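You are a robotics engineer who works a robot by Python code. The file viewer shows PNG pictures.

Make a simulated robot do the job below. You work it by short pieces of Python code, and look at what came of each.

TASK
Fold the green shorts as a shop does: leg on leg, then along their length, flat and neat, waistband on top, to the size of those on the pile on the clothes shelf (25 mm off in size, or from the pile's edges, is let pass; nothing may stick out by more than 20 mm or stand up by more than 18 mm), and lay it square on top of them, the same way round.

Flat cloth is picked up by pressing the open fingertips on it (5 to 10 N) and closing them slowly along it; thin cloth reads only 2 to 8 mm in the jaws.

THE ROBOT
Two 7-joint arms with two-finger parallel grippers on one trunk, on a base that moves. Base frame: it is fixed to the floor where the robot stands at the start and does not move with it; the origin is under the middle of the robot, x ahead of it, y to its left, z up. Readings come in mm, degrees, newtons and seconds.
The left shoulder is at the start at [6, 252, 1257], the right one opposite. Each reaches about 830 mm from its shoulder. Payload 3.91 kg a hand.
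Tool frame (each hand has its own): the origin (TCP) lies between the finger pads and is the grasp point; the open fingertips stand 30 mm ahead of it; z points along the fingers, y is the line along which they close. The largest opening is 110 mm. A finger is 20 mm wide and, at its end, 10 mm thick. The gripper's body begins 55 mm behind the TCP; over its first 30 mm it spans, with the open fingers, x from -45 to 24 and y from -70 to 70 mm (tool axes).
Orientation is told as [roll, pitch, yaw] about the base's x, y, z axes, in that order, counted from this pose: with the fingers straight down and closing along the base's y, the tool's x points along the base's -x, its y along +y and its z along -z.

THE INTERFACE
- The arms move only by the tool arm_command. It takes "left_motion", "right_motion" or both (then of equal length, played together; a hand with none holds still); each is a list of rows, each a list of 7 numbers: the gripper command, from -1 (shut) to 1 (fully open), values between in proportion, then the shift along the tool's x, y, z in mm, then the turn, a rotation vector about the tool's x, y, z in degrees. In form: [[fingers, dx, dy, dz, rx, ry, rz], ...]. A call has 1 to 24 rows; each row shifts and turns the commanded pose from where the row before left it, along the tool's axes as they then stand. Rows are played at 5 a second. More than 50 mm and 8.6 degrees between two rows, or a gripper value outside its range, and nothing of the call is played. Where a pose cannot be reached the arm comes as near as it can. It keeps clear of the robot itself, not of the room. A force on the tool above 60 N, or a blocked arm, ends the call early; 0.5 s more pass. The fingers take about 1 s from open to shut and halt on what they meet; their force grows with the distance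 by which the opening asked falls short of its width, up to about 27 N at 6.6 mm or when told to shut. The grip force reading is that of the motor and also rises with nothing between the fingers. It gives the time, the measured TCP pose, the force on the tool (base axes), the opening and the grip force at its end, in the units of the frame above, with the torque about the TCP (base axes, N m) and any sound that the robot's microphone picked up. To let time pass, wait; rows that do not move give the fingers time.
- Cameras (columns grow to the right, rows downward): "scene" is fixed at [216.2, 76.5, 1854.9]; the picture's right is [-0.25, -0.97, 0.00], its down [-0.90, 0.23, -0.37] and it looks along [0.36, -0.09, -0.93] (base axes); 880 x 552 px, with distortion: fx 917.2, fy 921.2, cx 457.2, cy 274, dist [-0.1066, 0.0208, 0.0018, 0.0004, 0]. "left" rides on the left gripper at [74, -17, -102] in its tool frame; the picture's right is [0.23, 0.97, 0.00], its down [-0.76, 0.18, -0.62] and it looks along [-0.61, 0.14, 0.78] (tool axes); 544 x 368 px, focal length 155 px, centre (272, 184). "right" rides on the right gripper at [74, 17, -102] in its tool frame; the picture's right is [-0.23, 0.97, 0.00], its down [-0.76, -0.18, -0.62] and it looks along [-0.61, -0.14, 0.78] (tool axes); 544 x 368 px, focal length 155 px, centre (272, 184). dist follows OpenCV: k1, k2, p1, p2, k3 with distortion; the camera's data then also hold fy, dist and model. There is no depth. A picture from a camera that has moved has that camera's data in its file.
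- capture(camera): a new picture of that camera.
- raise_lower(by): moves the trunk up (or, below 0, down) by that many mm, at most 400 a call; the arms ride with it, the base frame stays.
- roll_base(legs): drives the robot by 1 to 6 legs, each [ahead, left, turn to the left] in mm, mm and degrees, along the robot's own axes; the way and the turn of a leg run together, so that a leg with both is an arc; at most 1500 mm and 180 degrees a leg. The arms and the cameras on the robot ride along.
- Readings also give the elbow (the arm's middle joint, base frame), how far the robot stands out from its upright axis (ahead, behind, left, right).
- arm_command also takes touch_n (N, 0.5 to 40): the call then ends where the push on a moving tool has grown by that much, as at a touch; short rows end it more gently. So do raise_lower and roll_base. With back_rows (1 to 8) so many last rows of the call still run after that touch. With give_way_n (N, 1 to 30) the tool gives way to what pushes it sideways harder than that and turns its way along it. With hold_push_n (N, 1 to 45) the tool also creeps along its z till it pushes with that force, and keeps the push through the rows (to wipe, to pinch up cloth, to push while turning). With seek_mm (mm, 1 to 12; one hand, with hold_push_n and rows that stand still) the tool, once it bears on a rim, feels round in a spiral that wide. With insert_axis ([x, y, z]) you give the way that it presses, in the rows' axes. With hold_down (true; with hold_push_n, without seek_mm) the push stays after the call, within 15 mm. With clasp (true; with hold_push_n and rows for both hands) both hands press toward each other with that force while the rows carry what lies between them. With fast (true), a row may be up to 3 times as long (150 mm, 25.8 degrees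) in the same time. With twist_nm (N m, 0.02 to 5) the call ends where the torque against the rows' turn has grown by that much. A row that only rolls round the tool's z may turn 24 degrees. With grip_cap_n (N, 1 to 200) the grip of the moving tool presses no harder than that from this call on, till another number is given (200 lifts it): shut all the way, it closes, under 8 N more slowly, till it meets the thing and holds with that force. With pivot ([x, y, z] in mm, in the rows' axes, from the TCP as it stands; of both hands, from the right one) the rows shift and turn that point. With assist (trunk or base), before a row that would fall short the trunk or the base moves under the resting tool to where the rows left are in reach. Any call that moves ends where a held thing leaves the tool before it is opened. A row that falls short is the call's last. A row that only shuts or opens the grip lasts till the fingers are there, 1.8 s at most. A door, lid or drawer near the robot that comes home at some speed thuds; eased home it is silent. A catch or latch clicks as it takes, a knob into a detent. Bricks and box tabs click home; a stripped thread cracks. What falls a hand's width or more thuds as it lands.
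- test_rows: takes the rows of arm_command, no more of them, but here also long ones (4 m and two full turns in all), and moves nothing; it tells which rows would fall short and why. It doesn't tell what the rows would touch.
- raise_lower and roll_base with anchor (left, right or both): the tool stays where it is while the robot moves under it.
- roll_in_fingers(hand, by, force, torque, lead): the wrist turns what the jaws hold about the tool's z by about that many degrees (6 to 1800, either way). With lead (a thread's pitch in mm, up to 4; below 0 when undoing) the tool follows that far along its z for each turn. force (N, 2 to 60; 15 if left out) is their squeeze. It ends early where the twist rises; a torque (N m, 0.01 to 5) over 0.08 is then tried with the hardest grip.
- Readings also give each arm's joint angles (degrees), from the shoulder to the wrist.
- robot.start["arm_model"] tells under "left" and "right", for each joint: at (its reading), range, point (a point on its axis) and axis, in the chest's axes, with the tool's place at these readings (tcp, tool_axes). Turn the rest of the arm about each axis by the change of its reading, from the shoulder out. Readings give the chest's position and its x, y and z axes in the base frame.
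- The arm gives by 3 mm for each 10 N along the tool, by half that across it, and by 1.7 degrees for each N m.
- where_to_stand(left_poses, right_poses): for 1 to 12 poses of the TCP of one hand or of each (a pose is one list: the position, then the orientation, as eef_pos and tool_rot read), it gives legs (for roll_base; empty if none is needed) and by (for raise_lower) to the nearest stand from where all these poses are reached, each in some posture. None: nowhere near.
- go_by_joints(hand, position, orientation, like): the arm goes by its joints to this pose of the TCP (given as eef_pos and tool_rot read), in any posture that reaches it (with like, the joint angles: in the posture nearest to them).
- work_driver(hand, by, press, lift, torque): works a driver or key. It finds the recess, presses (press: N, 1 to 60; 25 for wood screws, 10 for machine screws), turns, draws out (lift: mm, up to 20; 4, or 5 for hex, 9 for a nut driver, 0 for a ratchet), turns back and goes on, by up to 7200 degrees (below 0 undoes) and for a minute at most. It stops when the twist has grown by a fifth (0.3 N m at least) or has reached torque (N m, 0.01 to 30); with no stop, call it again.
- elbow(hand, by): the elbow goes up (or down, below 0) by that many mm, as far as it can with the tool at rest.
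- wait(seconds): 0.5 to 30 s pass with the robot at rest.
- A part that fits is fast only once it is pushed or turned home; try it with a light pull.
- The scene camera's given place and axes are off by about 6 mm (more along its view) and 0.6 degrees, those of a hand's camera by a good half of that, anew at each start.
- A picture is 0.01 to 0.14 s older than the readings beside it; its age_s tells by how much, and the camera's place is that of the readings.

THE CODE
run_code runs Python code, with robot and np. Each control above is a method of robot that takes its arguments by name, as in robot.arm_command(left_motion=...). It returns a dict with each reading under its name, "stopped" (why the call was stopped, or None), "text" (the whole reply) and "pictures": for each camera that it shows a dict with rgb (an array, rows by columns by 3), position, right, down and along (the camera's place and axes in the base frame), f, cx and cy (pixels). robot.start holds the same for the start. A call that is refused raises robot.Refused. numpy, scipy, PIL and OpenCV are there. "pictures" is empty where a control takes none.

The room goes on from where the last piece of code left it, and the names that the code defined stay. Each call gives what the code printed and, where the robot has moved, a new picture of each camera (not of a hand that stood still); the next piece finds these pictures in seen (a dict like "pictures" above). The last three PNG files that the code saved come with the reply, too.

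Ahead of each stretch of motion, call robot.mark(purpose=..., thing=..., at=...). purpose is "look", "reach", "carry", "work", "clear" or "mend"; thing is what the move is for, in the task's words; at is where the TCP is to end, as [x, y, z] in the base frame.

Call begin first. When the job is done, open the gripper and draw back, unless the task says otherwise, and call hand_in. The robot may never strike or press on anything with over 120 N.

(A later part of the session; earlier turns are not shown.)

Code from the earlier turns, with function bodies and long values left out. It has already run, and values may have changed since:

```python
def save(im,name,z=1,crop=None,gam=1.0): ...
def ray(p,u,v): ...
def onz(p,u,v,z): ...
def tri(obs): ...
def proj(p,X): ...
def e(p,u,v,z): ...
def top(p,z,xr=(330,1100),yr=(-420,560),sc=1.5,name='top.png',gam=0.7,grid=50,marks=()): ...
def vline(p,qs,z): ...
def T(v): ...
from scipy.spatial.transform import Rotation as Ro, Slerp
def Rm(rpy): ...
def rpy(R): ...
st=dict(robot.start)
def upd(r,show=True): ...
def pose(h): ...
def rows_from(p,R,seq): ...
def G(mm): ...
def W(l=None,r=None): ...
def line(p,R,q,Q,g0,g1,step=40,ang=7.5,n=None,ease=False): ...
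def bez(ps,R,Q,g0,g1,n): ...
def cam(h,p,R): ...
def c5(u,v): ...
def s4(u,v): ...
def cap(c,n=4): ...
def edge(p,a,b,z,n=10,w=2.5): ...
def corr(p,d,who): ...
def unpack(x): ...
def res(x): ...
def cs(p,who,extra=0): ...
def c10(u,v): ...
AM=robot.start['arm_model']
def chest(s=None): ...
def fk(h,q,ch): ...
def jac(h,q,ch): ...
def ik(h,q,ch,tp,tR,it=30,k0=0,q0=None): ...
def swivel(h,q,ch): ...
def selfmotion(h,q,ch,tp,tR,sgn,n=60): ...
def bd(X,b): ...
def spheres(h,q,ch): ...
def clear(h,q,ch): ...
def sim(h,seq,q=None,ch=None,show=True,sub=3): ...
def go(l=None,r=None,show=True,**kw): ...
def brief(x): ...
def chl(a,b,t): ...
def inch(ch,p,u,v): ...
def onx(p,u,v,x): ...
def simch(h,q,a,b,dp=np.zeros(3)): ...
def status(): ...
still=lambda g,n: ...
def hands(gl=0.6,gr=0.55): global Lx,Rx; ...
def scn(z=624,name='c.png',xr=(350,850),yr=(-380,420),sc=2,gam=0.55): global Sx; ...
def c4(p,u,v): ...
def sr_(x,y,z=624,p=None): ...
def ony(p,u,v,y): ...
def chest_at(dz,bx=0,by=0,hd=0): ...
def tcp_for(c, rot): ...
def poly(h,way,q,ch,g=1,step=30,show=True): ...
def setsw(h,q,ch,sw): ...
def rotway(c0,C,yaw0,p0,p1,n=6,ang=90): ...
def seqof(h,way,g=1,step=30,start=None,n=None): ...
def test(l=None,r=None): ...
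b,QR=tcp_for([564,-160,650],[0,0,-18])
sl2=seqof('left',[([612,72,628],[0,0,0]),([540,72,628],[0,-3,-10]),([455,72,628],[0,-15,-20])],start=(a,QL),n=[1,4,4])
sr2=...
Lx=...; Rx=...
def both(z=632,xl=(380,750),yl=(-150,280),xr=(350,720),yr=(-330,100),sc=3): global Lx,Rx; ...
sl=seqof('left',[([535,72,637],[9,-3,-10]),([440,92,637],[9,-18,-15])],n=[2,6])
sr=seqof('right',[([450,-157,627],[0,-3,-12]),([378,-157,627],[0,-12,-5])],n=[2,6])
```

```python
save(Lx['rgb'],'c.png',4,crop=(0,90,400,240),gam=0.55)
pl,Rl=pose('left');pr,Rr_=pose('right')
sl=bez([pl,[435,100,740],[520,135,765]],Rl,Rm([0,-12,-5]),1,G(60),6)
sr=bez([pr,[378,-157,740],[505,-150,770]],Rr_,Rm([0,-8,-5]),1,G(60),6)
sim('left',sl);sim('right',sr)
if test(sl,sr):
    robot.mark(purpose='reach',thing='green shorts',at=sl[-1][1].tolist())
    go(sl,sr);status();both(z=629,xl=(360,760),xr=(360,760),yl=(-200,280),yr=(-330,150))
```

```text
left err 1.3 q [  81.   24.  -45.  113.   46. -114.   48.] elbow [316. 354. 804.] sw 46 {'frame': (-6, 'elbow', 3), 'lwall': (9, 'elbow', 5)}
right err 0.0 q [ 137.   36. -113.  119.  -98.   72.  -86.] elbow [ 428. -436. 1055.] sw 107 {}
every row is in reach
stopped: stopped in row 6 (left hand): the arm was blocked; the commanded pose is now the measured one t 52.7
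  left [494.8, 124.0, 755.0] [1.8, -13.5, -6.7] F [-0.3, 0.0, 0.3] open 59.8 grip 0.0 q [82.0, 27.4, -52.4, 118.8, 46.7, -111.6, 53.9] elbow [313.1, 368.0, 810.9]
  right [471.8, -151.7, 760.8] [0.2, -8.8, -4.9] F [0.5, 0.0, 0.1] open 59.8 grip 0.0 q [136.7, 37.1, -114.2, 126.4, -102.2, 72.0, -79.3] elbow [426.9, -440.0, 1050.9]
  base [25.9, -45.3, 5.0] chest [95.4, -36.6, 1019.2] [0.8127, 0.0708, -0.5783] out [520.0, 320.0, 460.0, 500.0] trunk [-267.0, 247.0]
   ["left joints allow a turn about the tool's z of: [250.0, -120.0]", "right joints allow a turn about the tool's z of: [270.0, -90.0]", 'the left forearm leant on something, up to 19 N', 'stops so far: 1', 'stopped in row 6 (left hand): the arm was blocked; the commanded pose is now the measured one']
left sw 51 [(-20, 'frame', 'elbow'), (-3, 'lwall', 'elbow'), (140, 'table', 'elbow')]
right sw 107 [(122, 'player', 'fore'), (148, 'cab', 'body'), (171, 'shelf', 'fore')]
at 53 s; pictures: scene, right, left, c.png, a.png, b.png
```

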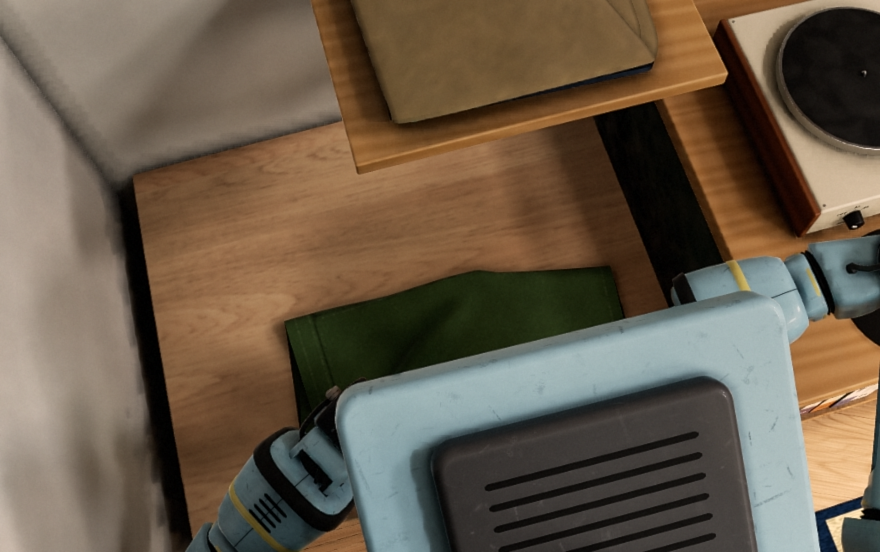

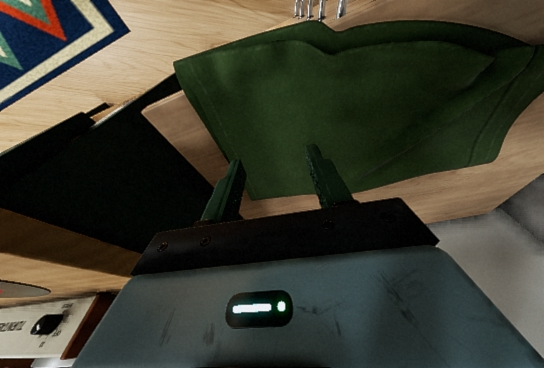

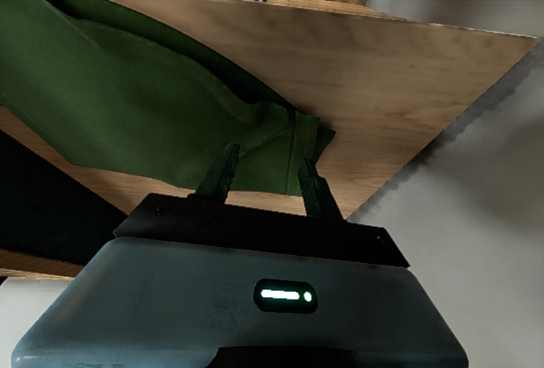

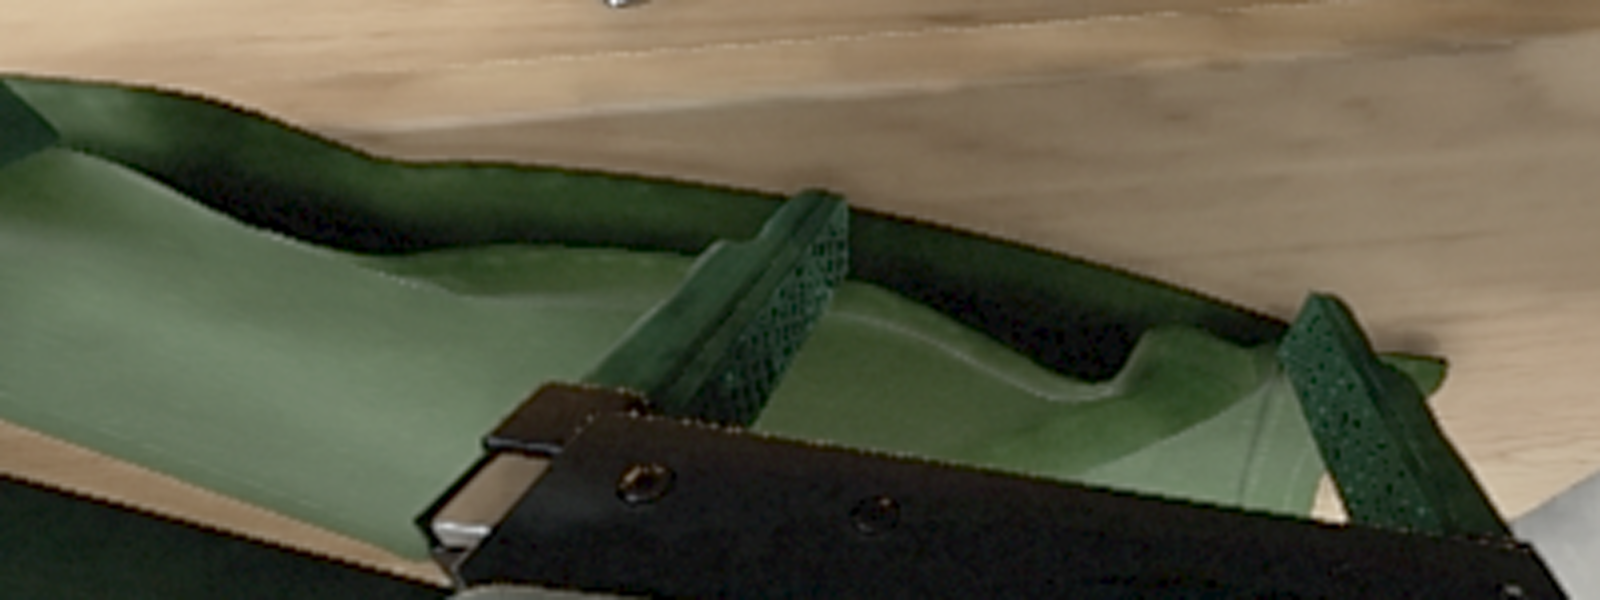

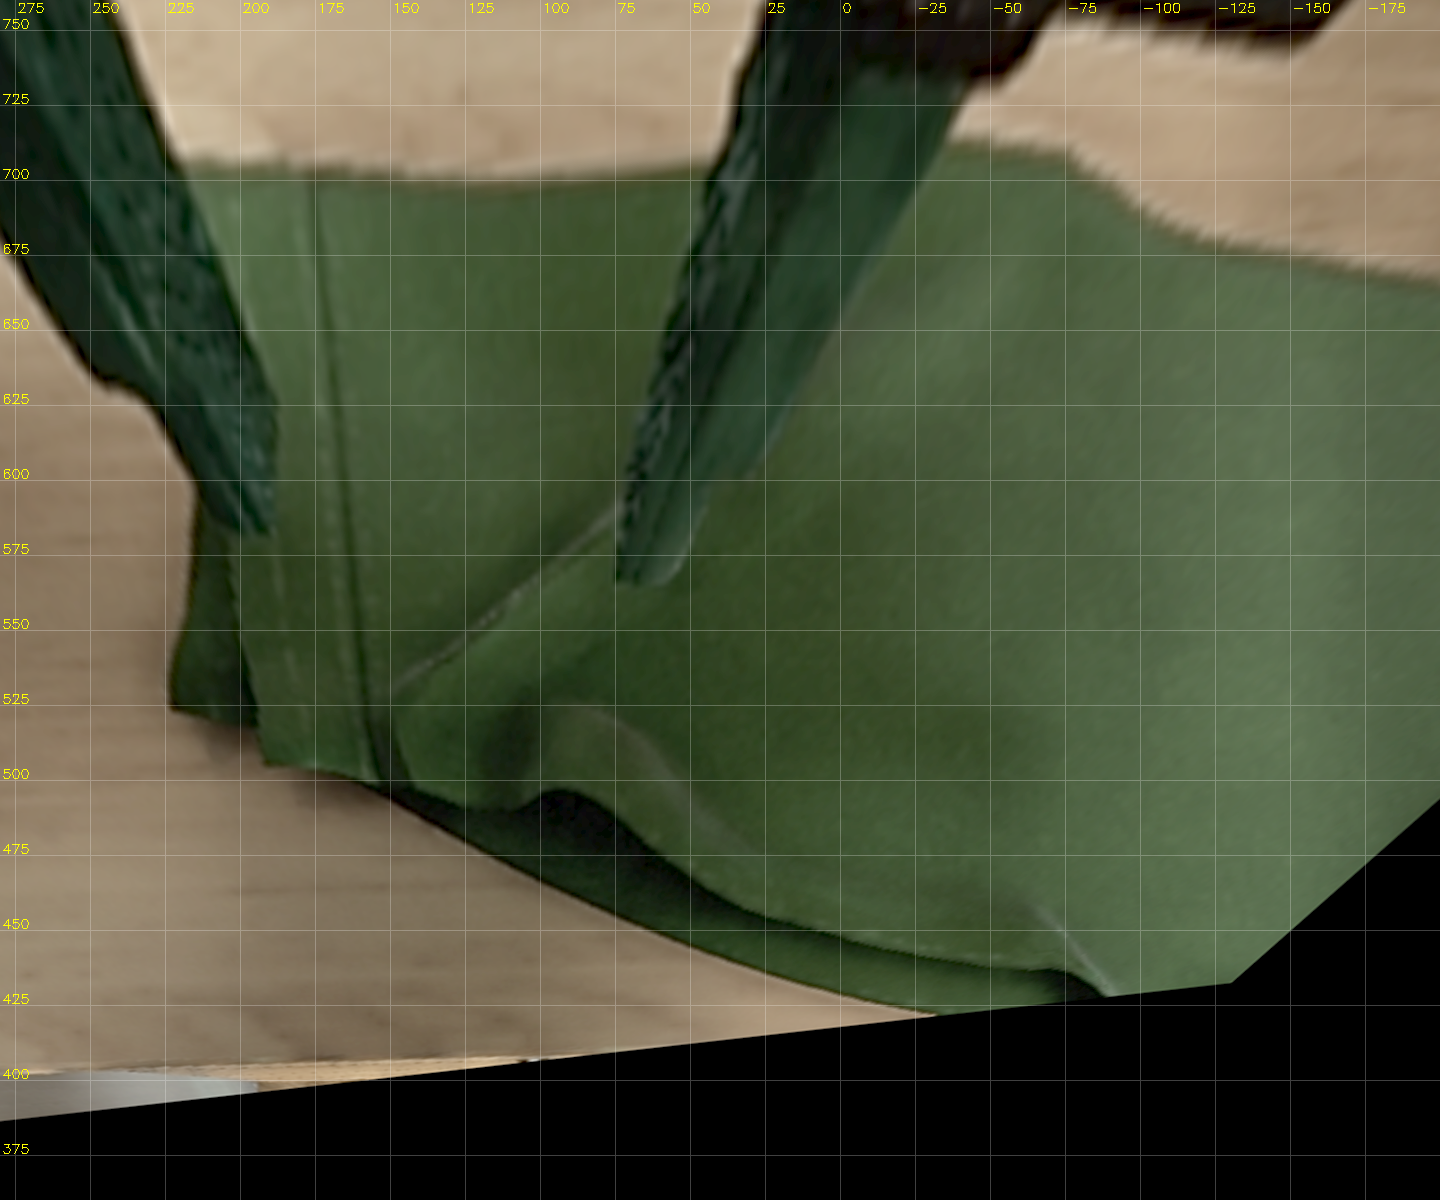

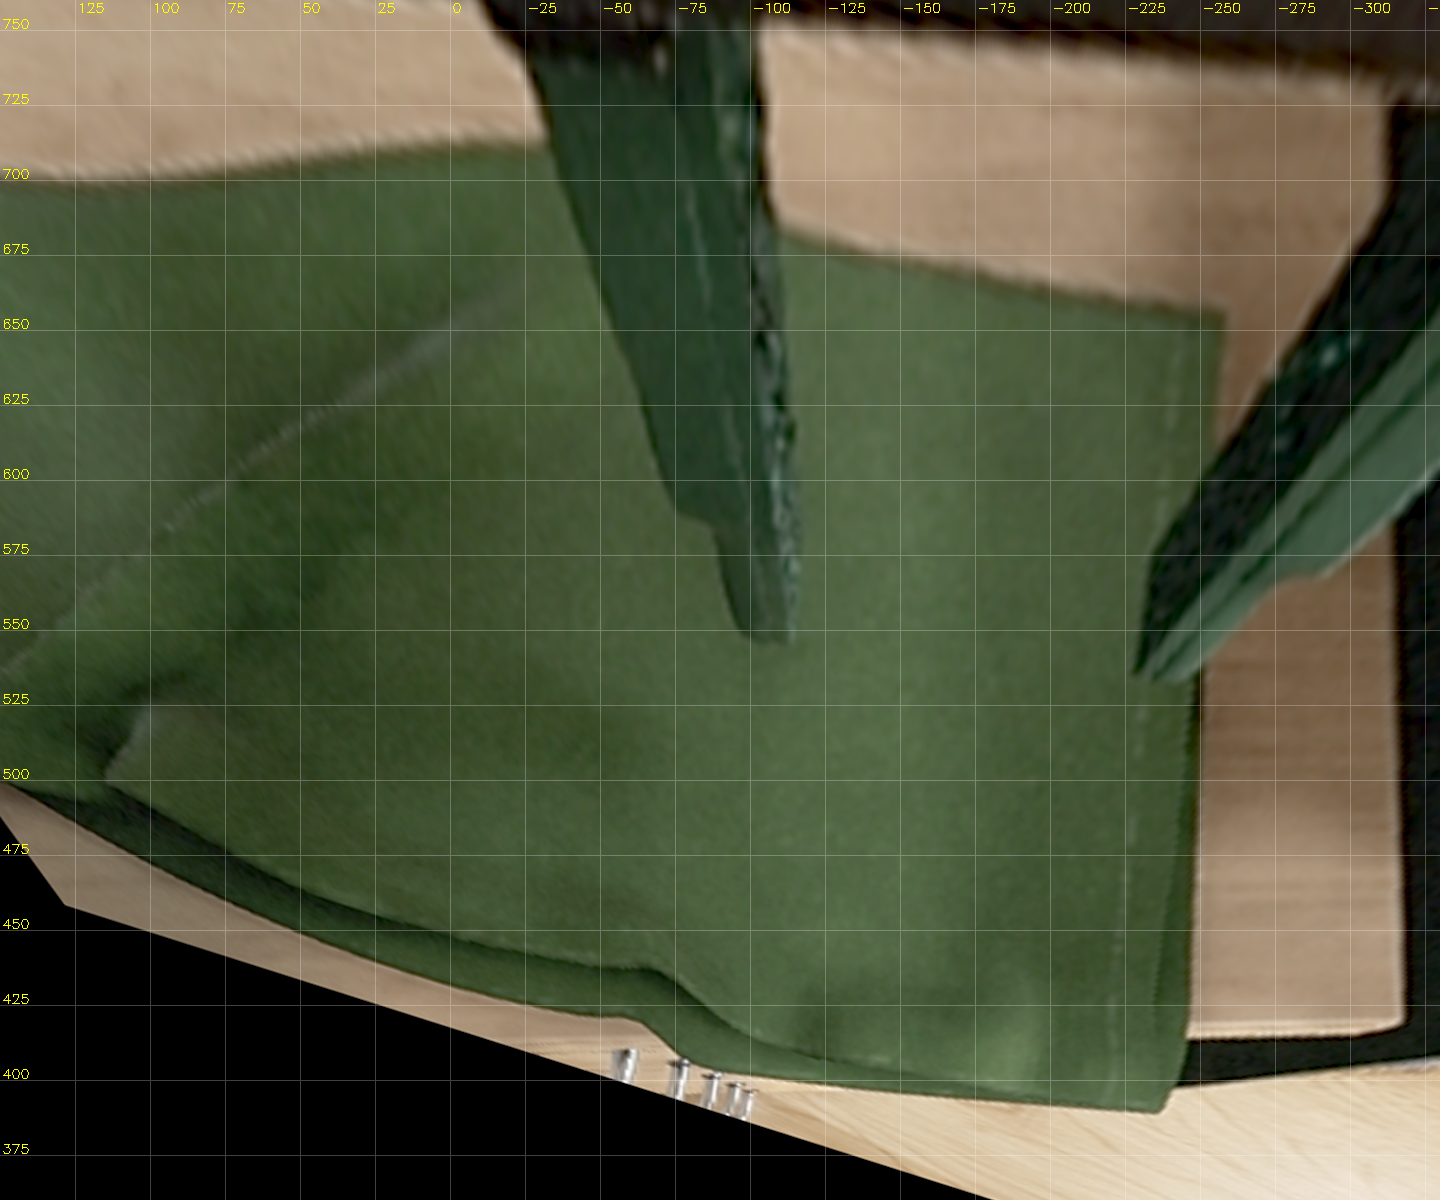

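```python
def sim(h,seq,q=None,ch=None,show=True,sub=2):
    global WORST
    q=np.array(st[h+'_joint angles'] if q is None else q,float);ch=ch or chest();p,R=fk(h,q,ch)[:2];worst={};qs=[];me=0;lim=(999,0);lo,hi=np.array(AM[h]['range']).T
    for i,(g_,tp,tR) in enumerate(seq):
        for _,a,b in line(p,R,tp,tR,0,0,n=sub): q,er=ik(h,q,ch,a,b)
        p,R=np.array(tp,float),tR;qs.append(q);me=max(me,er);m=np.minimum(q-lo,hi-q);lim=min(lim,(round(m.min()),int(m.argmin())+1,i))
        for d,k,pn in clear(h,q,ch):
            if d<worst.get(k,(999,))[0]: worst[k]=(d,pn,i)
    WORST=worst
    if show: print(h,'err %.1f'%me,'lim',lim,'q',q.round(0),'elbow',fk(h,q,ch)[2][3].round(0),'sw %.0f'%swivel(h,q,ch),{k:v for k,v in sorted(worst.items(),key=lambda x:x[1]) if v[0]<70})
    return qs
def safe(l=None,r=None,m=25,skip=()):
    ok=True
    for h,s in(('left',l),('right',r)):
        if s is None: continue
        sim(h,s);ok&=all(v[0]>=(m if v[1] in('upper','elbow','fore') else 8) for k,v in WORST.items() if k not in skip)
    return test(l,r) and ok
def chest_shift(dx,dy):
    c,C=chest();return c+[dx,dy,0],C
def rotway(c0,yaw0,p0,p1,ts,C=(600,0),ang=93.3,sh=(0,-45),z=621):
    out=[]
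    for t in ts:
        Rz=Ro.from_euler('z',ang*t,degrees=True).as_matrix()[:2,:2]
        out.append(([*(np.array(C)+Rz@(np.array(c0)-C)+np.array(sh)*t*t),z],[0,p0+(p1-p0)*t,yaw0+ang*t]))
    return out
for n,c in dict(wc=(708,216),wo=(521,222),ho=(385,-247),hi=(660,-258)).items(): print(n,[np.round(x[0][:2]) for x in rotway(c,0,0,0,[.3,.5,.7,1])])
ts=np.linspace(0,1,9)
for dx,dy in((0,-30),(25,-30)):
  c3=chest_shift(dx,dy);print('--',dx,dy)
  for pit in(-25,-35):
    q=poly('left',[([575,168,680],[0,pit,-50])],st['left_joint angles'],c3)
    q2=setsw('left',q,c3,15)
    for qq in(q,q2): poly('left',[([575,168,621],[0,pit,-50])]+rotway((593,196),-50,pit,pit,ts),qq,c3)
  q=poly('right',[([565,-180,680],[0,0,-90])],st['right_joint angles'],c3)
  poly('right',rotway((565,-180),-90,0,-40,ts),q,c3)
```

```text
wc [array([594., 237.]), array([517., 216.]), array([449., 166.]), array([378.,  50.])]
wo [array([426., 155.]), array([384.,  84.]), array([365.,  -1.]), array([ 383., -137.])]
ho [array([ 526., -323.]), array([ 632., -337.]), array([ 735., -321.]), array([ 859., -245.])]
hi [array([ 774., -204.]), array([ 829., -145.]), array([859., -75.]), array([854.,  30.])]
-- 0 -30
left err 0.0 lim (9, 6, 0) q [ 80.  42. -49. 102.  64. -78. -10.] elbow [271. 406. 834.] sw 61 {'frame': (-45, 'elbow', 5), 'lwall': (-11, 'fore', 6)}
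left err 14.4 lim (0, 6, 16) q [  39.  -17.  -50.  105.  -37. -115.   73.] elbow [139.  72. 697.] sw -8 {'frame': (-44, 'fore', 3), 'lwall': (-14, 'fore', 3)}
left err 0.4 lim (0, 2, 17) q [  32.  -23.  -45.  105.  -47. -108.   65.] elbow [105.  37. 709.] sw -21 {'table': (69, 'fore', 1)}
left err 0.0 lim (10, 6, 0) q [ 75.  46. -46. 105.  66. -66. -13.] elbow [242. 424. 830.] sw 63 {'frame': (-43, 'fore', 4), 'lwall': (-16, 'fore', 6)}
left err 0.4 lim (0, 6, 17) q [  41.  -14.  -58.  102.  -42. -115.   78.] elbow [145.  84. 694.] sw -3 {'frame': (-46, 'fore', 4), 'lwall': (-15, 'fore', 3), 'table': (54, 'cam', 1)}
left err 0.6 lim (0, 2, 16) q [  28.  -23.  -49.  102.  -58. -103.   67.] elbow [ 86.  34. 710.] sw -23 {'table': (54, 'cam', 1)}
right err 0.0 lim (20, 4, 0) q [ 126.   32. -110.   98.  -92.   71.  -19.] elbow [ 442. -444. 1002.] sw 104 {'player': (59, 'fore', 11)}
right err 0.0 lim (23, 3, 17) q [ 118.    1. -124.   50. -120.   40. -100.] elbow [ 458. -269.  946.] sw 119 {'player': (41, 'fore', 1), 'table': (43, 'cam', 17), 'cab': (56, 'fore', 1)}
-- 25 -30
left err 0.0 lim (9, 6, 0) q [ 78.  45. -49. 107.  63. -77.  -7.] elbow [280. 418. 834.] sw 62 {'frame': (-60, 'elbow', 5), 'lwall': (-23, 'fore', 5)}
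left err 12.1 lim (0, 6, 15) q [  34.  -17.  -52.  108.  -40. -115.   72.] elbow [138.  70. 695.] sw -12 {'frame': (-57, 'fore', 3), 'lwall': (-25, 'fore', 3)}
left err 0.4 lim (0, 2, 18) q [  26.  -23.  -47.  108.  -50. -108.   64.] elbow [102.  34. 710.] sw -25 {'table': (64, 'fore', 1)}
left err 0.0 lim (10, 6, 0) q [ 72.  49. -46. 110.  66. -65. -11.] elbow [249. 436. 832.] sw 65 {'frame': (-54, 'elbow', 3), 'lwall': (-27, 'fore', 6)}
left err 0.3 lim (0, 6, 17) q [  36.  -14.  -59.  105.  -46. -115.   77.] elbow [144.  83. 691.] sw -7 {'frame': (-56, 'fore', 4), 'lwall': (-25, 'fore', 3), 'table': (54, 'cam', 1)}
left err 0.6 lim (0, 2, 15) q [  23.  -23.  -50.  105.  -61. -101.   67.] elbow [ 82.  31. 713.] sw -28 {'table': (54, 'cam', 1)}
right err 0.0 lim (19, 4, 0) q [ 126.   34. -110.  104.  -94.   71.  -15.] elbow [ 463. -453. 1002.] sw 104 {'player': (47, 'fore', 11)}
right err 0.0 lim (22, 3, 17) q [ 120.    4. -125.   60. -126.   43.  -91.] elbow [ 488. -284.  959.] sw 120 {'player': (27, 'fore', 1), 'table': (43, 'cam', 17), 'cab': (54, 'fore', 1)}
at 53 s; pictures: none, as the robot has not moved
```

```python
c3=chest_shift(-15,-35)
for yaw0,p0,p1 in((-90,0,-25),(-75,-5,-30),(-50,-10,-25),(-20,-25,-10),(0,-25,0)):
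    q=poly('left',[([575,168,680],[0,p0,yaw0])],st['left_joint angles'],c3,show=False)
    for sw in(20,32):
        q2=setsw('left',q,c3,sw);print(yaw0,p0,p1,'sw',round(swivel('left',q2,c3)),end=' ')
        poly('left',[([575,168,621],[0,p0,yaw0])]+rotway((593,196),yaw0,p0,p1,ts),q2,c3)
```

```text
-90 0 -25 sw 36 left err 0.0 lim (5, 6, 0) q [  36.  -10.  -47.  115.  -24. -103.   35.] elbow [108. 105. 684.] sw -7 {'frame': (49, 'elbow', 5)}
-90 0 -25 sw 36 left err 0.0 lim (5, 6, 0) q [  36.  -10.  -47.  115.  -24. -103.   35.] elbow [108. 105. 684.] sw -7 {'frame': (49, 'elbow', 5)}
-75 -5 -30 sw 29 left err 0.0 lim (5, 6, 0) q [  31.  -15.  -47.  112.  -39. -100.   45.] elbow [ 83.  74. 691.] sw -15 {'frame': (62, 'elbow', 4)}
-75 -5 -30 sw 29 left err 0.0 lim (5, 6, 0) q [  31.  -15.  -47.  112.  -39. -100.   45.] elbow [ 83.  74. 691.] sw -15 {'frame': (62, 'elbow', 4)}
-50 -10 -25 sw 20 left err 0.1 lim (0, 2, 19) q [  34.  -23.  -43.  104.  -45. -108.   64.] elbow [103.  34. 709.] sw -19 {}
-50 -10 -25 sw 29 left err 0.0 lim (2, 6, 18) q [  39.  -18.  -47.  104.  -37. -113.   70.] elbow [128.  61. 700.] sw -10 {'frame': (58, 'elbow', 3)}
-20 -25 -10 sw 20 left err 22.2 lim (0, 2, 17) q [  40.  -23.  -33.  101.  -32. -115.   90.] elbow [137.  41. 711.] sw -18 {}
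-20 -25 -10 sw 30 left err 22.2 lim (0, 2, 17) q [  40.  -23.  -33.  101.  -32. -115.   90.] elbow [137.  41. 711.] sw -18 {'frame': (56, 'elbow', 3)}
0 -25 0 sw 18 left err 21.9 lim (0, 2, 14) q [  40.  -23.  -30.  104.  -22. -115.  111.] elbow [139.  42. 710.] sw -19 {}
0 -25 0 sw 31 left err 26.7 lim (0, 2, 14) q [  40.  -23.  -30.  104.  -22. -115.  111.] elbow [139.  42. 710.] sw -19 {'frame': (59, 'elbow', 3)}
at 53 s; pictures: none, as the robot has not moved
```

```python
robot.mark(purpose='mend',thing='left forearm off the door frame',at=[480,89,755])
x=upd(robot.roll_base(legs=[[-18,-34,0]]),False);status()
pl,Rl=pose('left');pr,Rr_=pose('right')
a,QL=tcp_for([590,174,660],[0,-5,-72]);b,QR=tcp_for([560,-185,655],[0,0,-90])
sl=bez([pl,[575,110,720],a],Rl,QL,G(60),G(80),10);sr=line(pr,Rr_,b,QR,G(60),1,n=10)
print([clear('left',q,chest())[0][0] for q in sim('left',sl)]);safe(sl,sr)
```

```text
left sw 51 [(16, 'frame', 'elbow'), (36, 'lwall', 'elbow'), (147, 'table', 'elbow')]
right sw 107 [(113, 'cab', 'body'), (120, 'player', 'fore'), (188, 'shelf', 'fore')]
left err 0.0 lim (7, 6, 0) q [ 93.  30. -60.  80.  64. -92. -35.] elbow [324. 347. 860.] sw 63 {'frame': (2, 'elbow', 9), 'lwall': (13, 'elbow', 9)}
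[12, 9, 7, 6, 5, 5, 4, 4, 3, 2]
left err 0.0 lim (7, 6, 0) q [ 93.  30. -60.  80.  64. -92. -35.] elbow [324. 347. 860.] sw 63 {'frame': (2, 'elbow', 9), 'lwall': (13, 'elbow', 9)}
right err 0.0 lim (21, 4, 0) q [ 123.   31. -110.   94.  -93.   69.  -21.] elbow [ 430. -442.  986.] sw 104 {'player': (55, 'fore', 9)}
every row is in reach
at 54 s; pictures: scene, right, left
```

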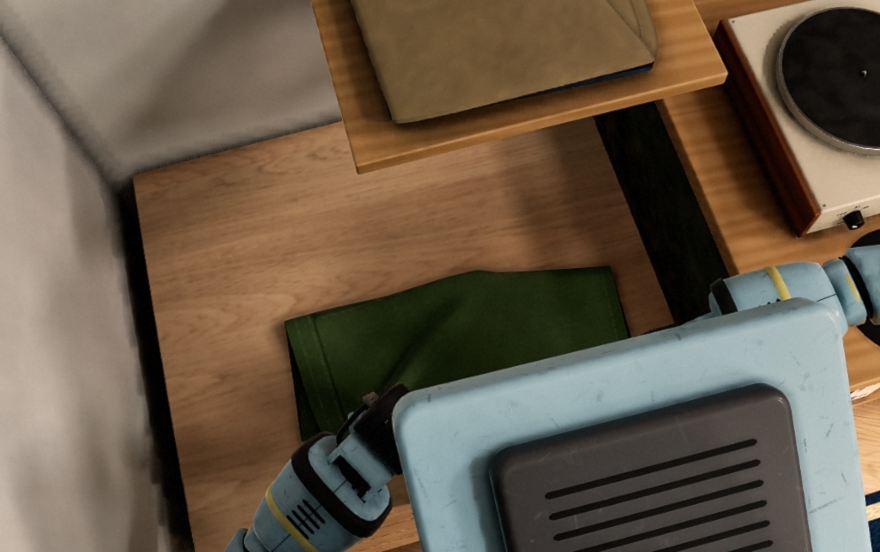

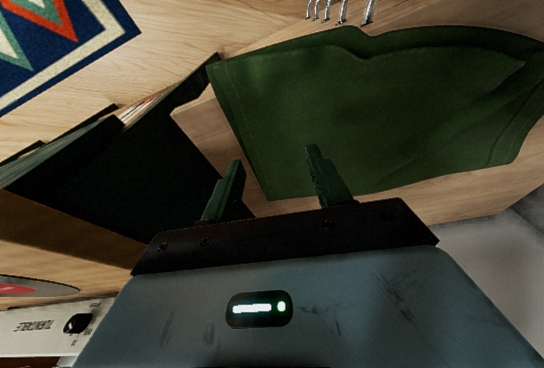

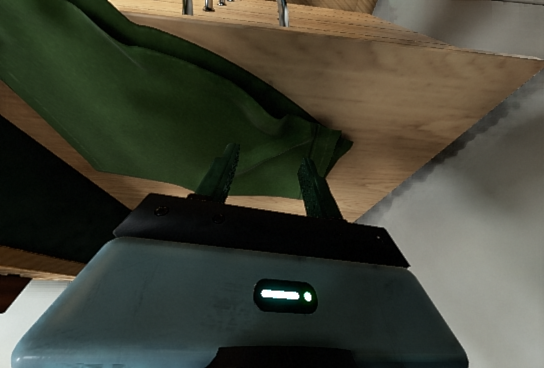

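```python
Qm=Rm([0,-10,-25])
sl=line(pl,Rl,[600,95,700],Qm,G(60),G(80),n=6);sr=line(pr,Rr_,b+[0,0,8],Rm([0,-2,-55]),G(60),G(95),n=6)
sr=line(pr,Rr_,b+[-15,0,25],Rm([0,-2,-50]),G(60),G(95),n=6)
qs=sim('left',sl);cl=[clear('left',q,chest())[0][0] for q in qs];print(cl)
q2=setsw('left',qs[-1],chest(),22);print(q2.round(0),swivel('left',q2,chest()),fk('left',q2,chest())[2][3])
sim('left',line(*sl[-1][1:],a,QL,0,0,n=7),q2);ok=min(v[0] for v in WORST.values())>25
if ok and min(cl)>=16 and test(sl,sr):
    robot.mark(purpose='reach',thing='waistband and hems of the green shorts',at=a.tolist())
    go(sl,sr,show=False)
    upd(robot.elbow(hand='left',by=float(fk('left',q2,chest())[2][3][2]-st['left_elbow'][2])),False);status()
    sl=line(*pose('left'),a,QL,G(80),G(80),n=7);sr=line(*pose('right'),b,QR,G(95),1,n=7)
    if safe(sl,sr):
        go(sl,sr);status();both(z=629,xl=(420,760),xr=(360,760),yl=(-100,280),yr=(-330,50))
```

```text
left err 0.0 lim (7, 6, 0) q [ 90.  21. -56.  84.  51. -93.  18.] elbow [334. 300. 835.] sw 54 {'frame': (17, 'elbow', 0), 'lwall': (35, 'elbow', 0)}
[17, 20, 25, 31, 39, 48]
[  75.    4.  -25.   84.   21. -108.   -2.] 18.883291350124335 [304.23158733 209.68850312 767.07269535]
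left err 0.0 lim (7, 6, 0) q [  79.   17.  -30.   80.   39. -108.  -48.] elbow [307. 282. 791.] sw 33 {'frame': (66, 'elbow', 6)}
every row is in reach
left sw 24 [(101, 'table', 'fore'), (122, 'frame', 'elbow'), (130, 'shelf', 'wrist')]
right sw 106 [(72, 'player', 'fore'), (99, 'cab', 'fore'), (132, 'shelf', 'fore')]
left err 0.0 lim (8, 6, 0) q [  80.   19.  -34.   81.   43. -106.  -46.] elbow [309. 295. 799.] sw 38 {'frame': (54, 'elbow', 6), 'lwall': (67, 'elbow', 6)}
right err 0.0 lim (35, 3, 0) q [ 124.   31. -111.   94.  -93.   68.  -21.] elbow [ 430. -441.  989.] sw 105 {'player': (57, 'fore', 6)}
every row is in reach
stopped: None t 58.9
  left [592.0, 170.1, 691.0] [0.1, -4.9, -72.1] F [-0.1, -0.5, 0.4] open 79.8 grip 0.1 q [80.5, 19.3, -34.7, 80.3, 42.8, -106.0, -45.9] elbow [310.1, 295.0, 799.8]
  right [559.8, -184.7, 684.8] [-0.2, 0.1, -90.1] F [0.0, -0.2, 0.3] open 107.8 grip 0.0 q [123.7, 30.5, -110.9, 93.7, -92.6, 68.5, -21.1] elbow [430.0, -440.0, 989.1]
  base [13.3, -77.1, 4.9] chest [80.2, -72.7, 1019.5] [0.813, 0.0708, -0.5779] out [660.0, 320.0, 420.0, 470.0] trunk [-267.0, 247.0]
   ["left joints allow a turn about the tool's z of: [140.0, -230.0]", "right joints allow a turn about the tool's z of: [190.0, -150.0]", 'stops so far: 1']
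left sw 38 [(54, 'frame', 'elbow'), (67, 'lwall', 'elbow'), (126, 'table', 'fore')]
right sw 105 [(56, 'player', 'fore'), (77, 'cab', 'fore'), (121, 'table', 'body')]
at 59 s; pictures: scene, right, left, a.png, b.png
```

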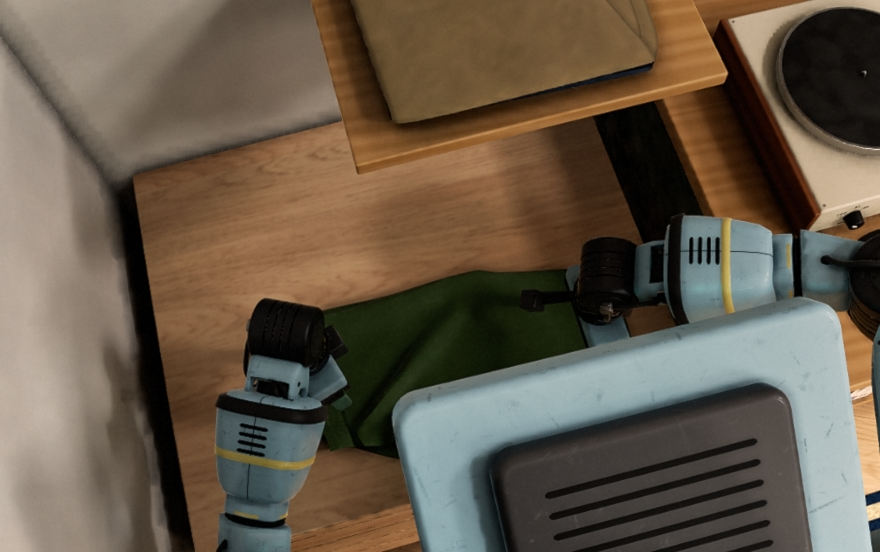

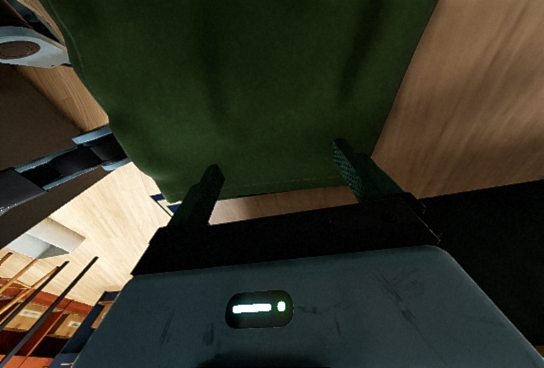

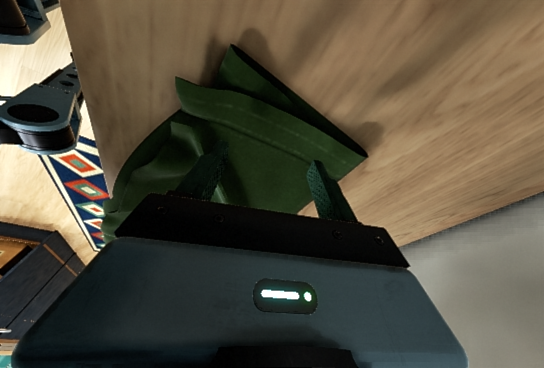

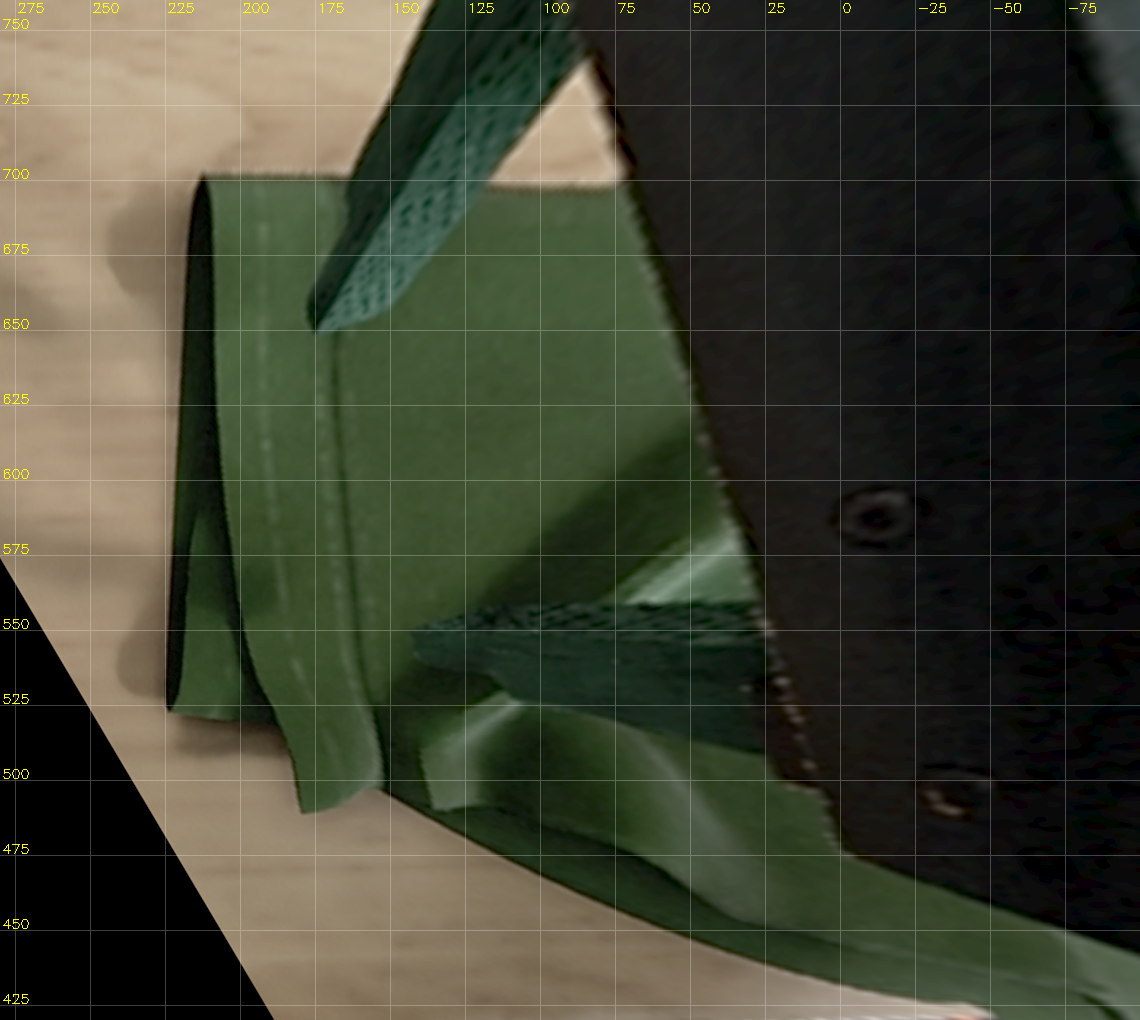

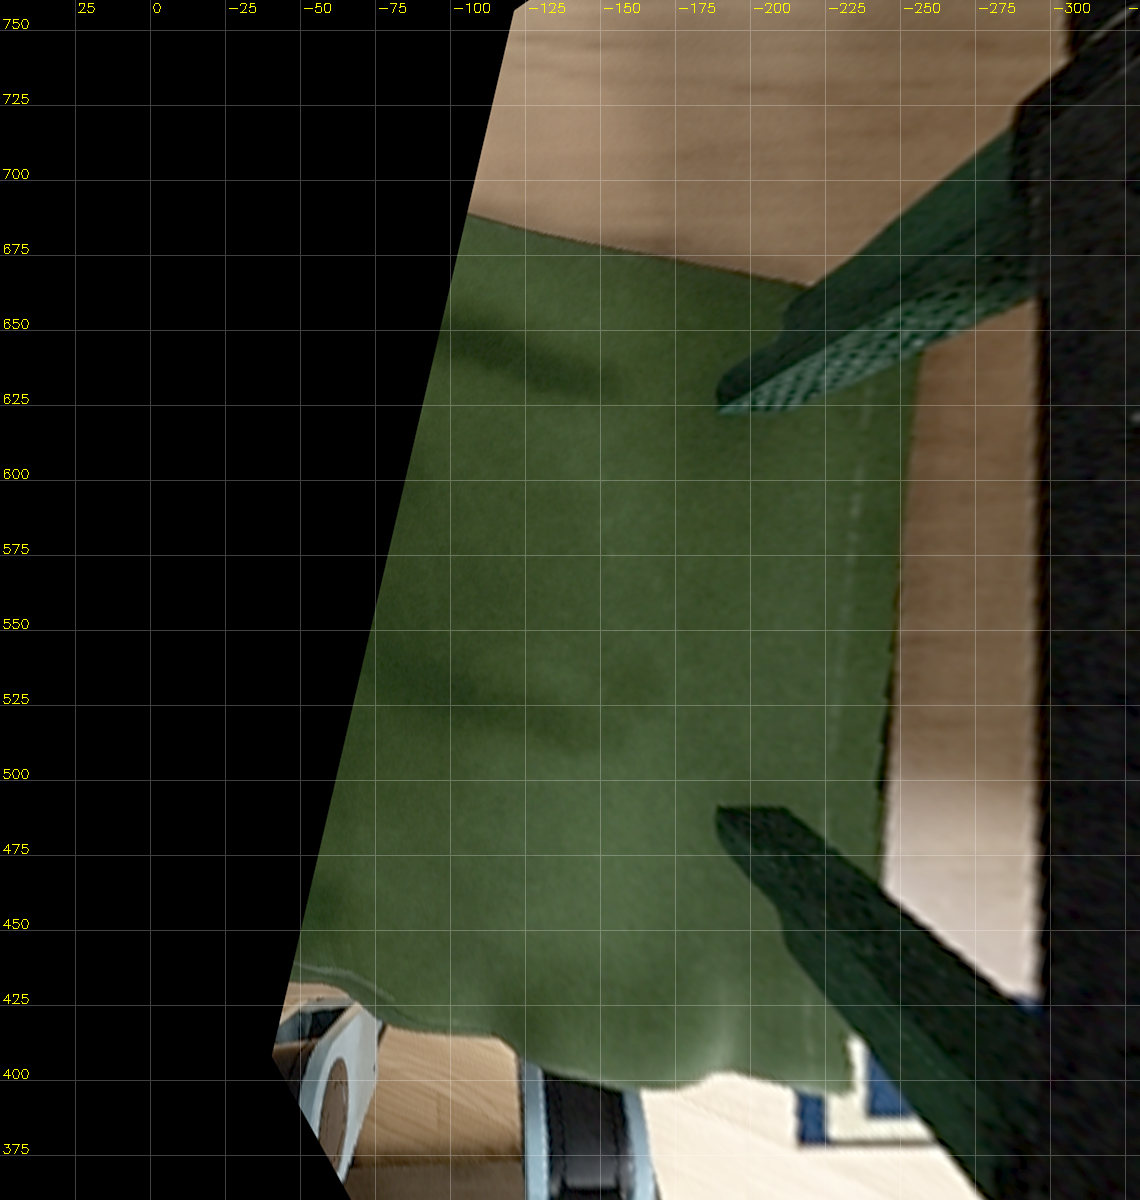

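```python
a,QL=tcp_for([585,174,632],[0,-5,-72]);b,QR=tcp_for([560,-185,630],[0,0,-90])
robot.mark(purpose='mend',thing='pleat at the hip of the green shorts',at=[603,192,652])
go(line(*pose('left'),a,QL,G(80),G(80),n=2),line(*pose('right'),b,QR,1,1,n=2),show=False)
x=upd(robot.arm_command(left_motion=still(G(80),5),right_motion=still(1,5),hold_push_n=3.5),False);brief(x)
print(st['left_wrist_torque'],st['right_wrist_torque'])
pl,Rl=pose('left')
sl=line(pl,Rl,pl+[17,20,0],Rm([0,-5,-80]),G(80),G(80),n=5)
x=upd(robot.arm_command(left_motion=rows_from(pl,Rl,sl),right_motion=still(1,5),hold_push_n=3.5),False);brief(x);status()
both(z=627,xl=(420,760),xr=(360,760),yl=(-100,280),yr=(-330,50));scn()
```

```text
stopped: None t 61.1
  left [586.0, 169.5, 656.4] [0.1, -4.9, -72.0] F [-0.3, 0.3, 1.0] open 79.8 grip 0.1 q [77.5, 19.4, -35.6, 79.2, 41.4, -101.9, -46.5] elbow [298.1, 294.0, 786.9]
  right [560.6, -185.4, 654.1] [-0.2, 0.1, -89.9] F [-0.1, 0.0, 0.7] open 107.8 grip 0.0 q [120.4, 29.4, -111.7, 91.0, -94.8, 66.0, -21.7] elbow [431.2, -434.9, 971.1]
  base [13.3, -77.1, 4.9] chest [80.1, -72.7, 1019.5] [0.8131, 0.0708, -0.5778] out [660.0, 320.0, 430.0, 470.0] trunk [-267.0, 247.0]
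   ["left joints allow a turn about the tool's z of: [140.0, -250.0]", "right joints allow a turn about the tool's z of: [190.0, -150.0]", 'stops so far: 1']
[-0.03, -0.02, 0.0] [0.01, 0.0, 0.0]
stopped: None t 62.6
  left [603.3, 188.4, 654.0] [-0.3, -5.3, -79.7] F [-1.5, -2.7, 4.3] open 79.8 grip 0.1 q [80.8, 20.0, -36.5, 72.2, 43.8, -99.5, -57.8] elbow [310.1, 297.3, 801.9]
  right [560.4, -185.3, 652.1] [-0.2, 0.1, -89.9] F [0.6, 0.4, 3.9] open 107.4 grip 0.1 q [120.2, 29.3, -111.7, 90.7, -94.9, 65.9, -21.8] elbow [431.1, -433.9, 970.0]
  base [13.3, -77.1, 4.9] chest [79.7, -73.0, 1019.6] [0.8134, 0.0709, -0.5774] out [670.0, 320.0, 430.0, 470.0] trunk [-267.0, 247.0]
   ["left joints allow a turn about the tool's z of: [120.0, -270.0]", "right joints allow a turn about the tool's z of: [190.0, -150.0]", 'stops so far: 1']
left sw 40 [(51, 'frame', 'elbow'), (64, 'lwall', 'elbow'), (90, 'table', 'body')]
right sw 105 [(48, 'player', 'fore'), (55, 'cab', 'fore'), (89, 'table', 'body')]
at 63 s; pictures: scene, right, left, a.png, b.png, c.png
```

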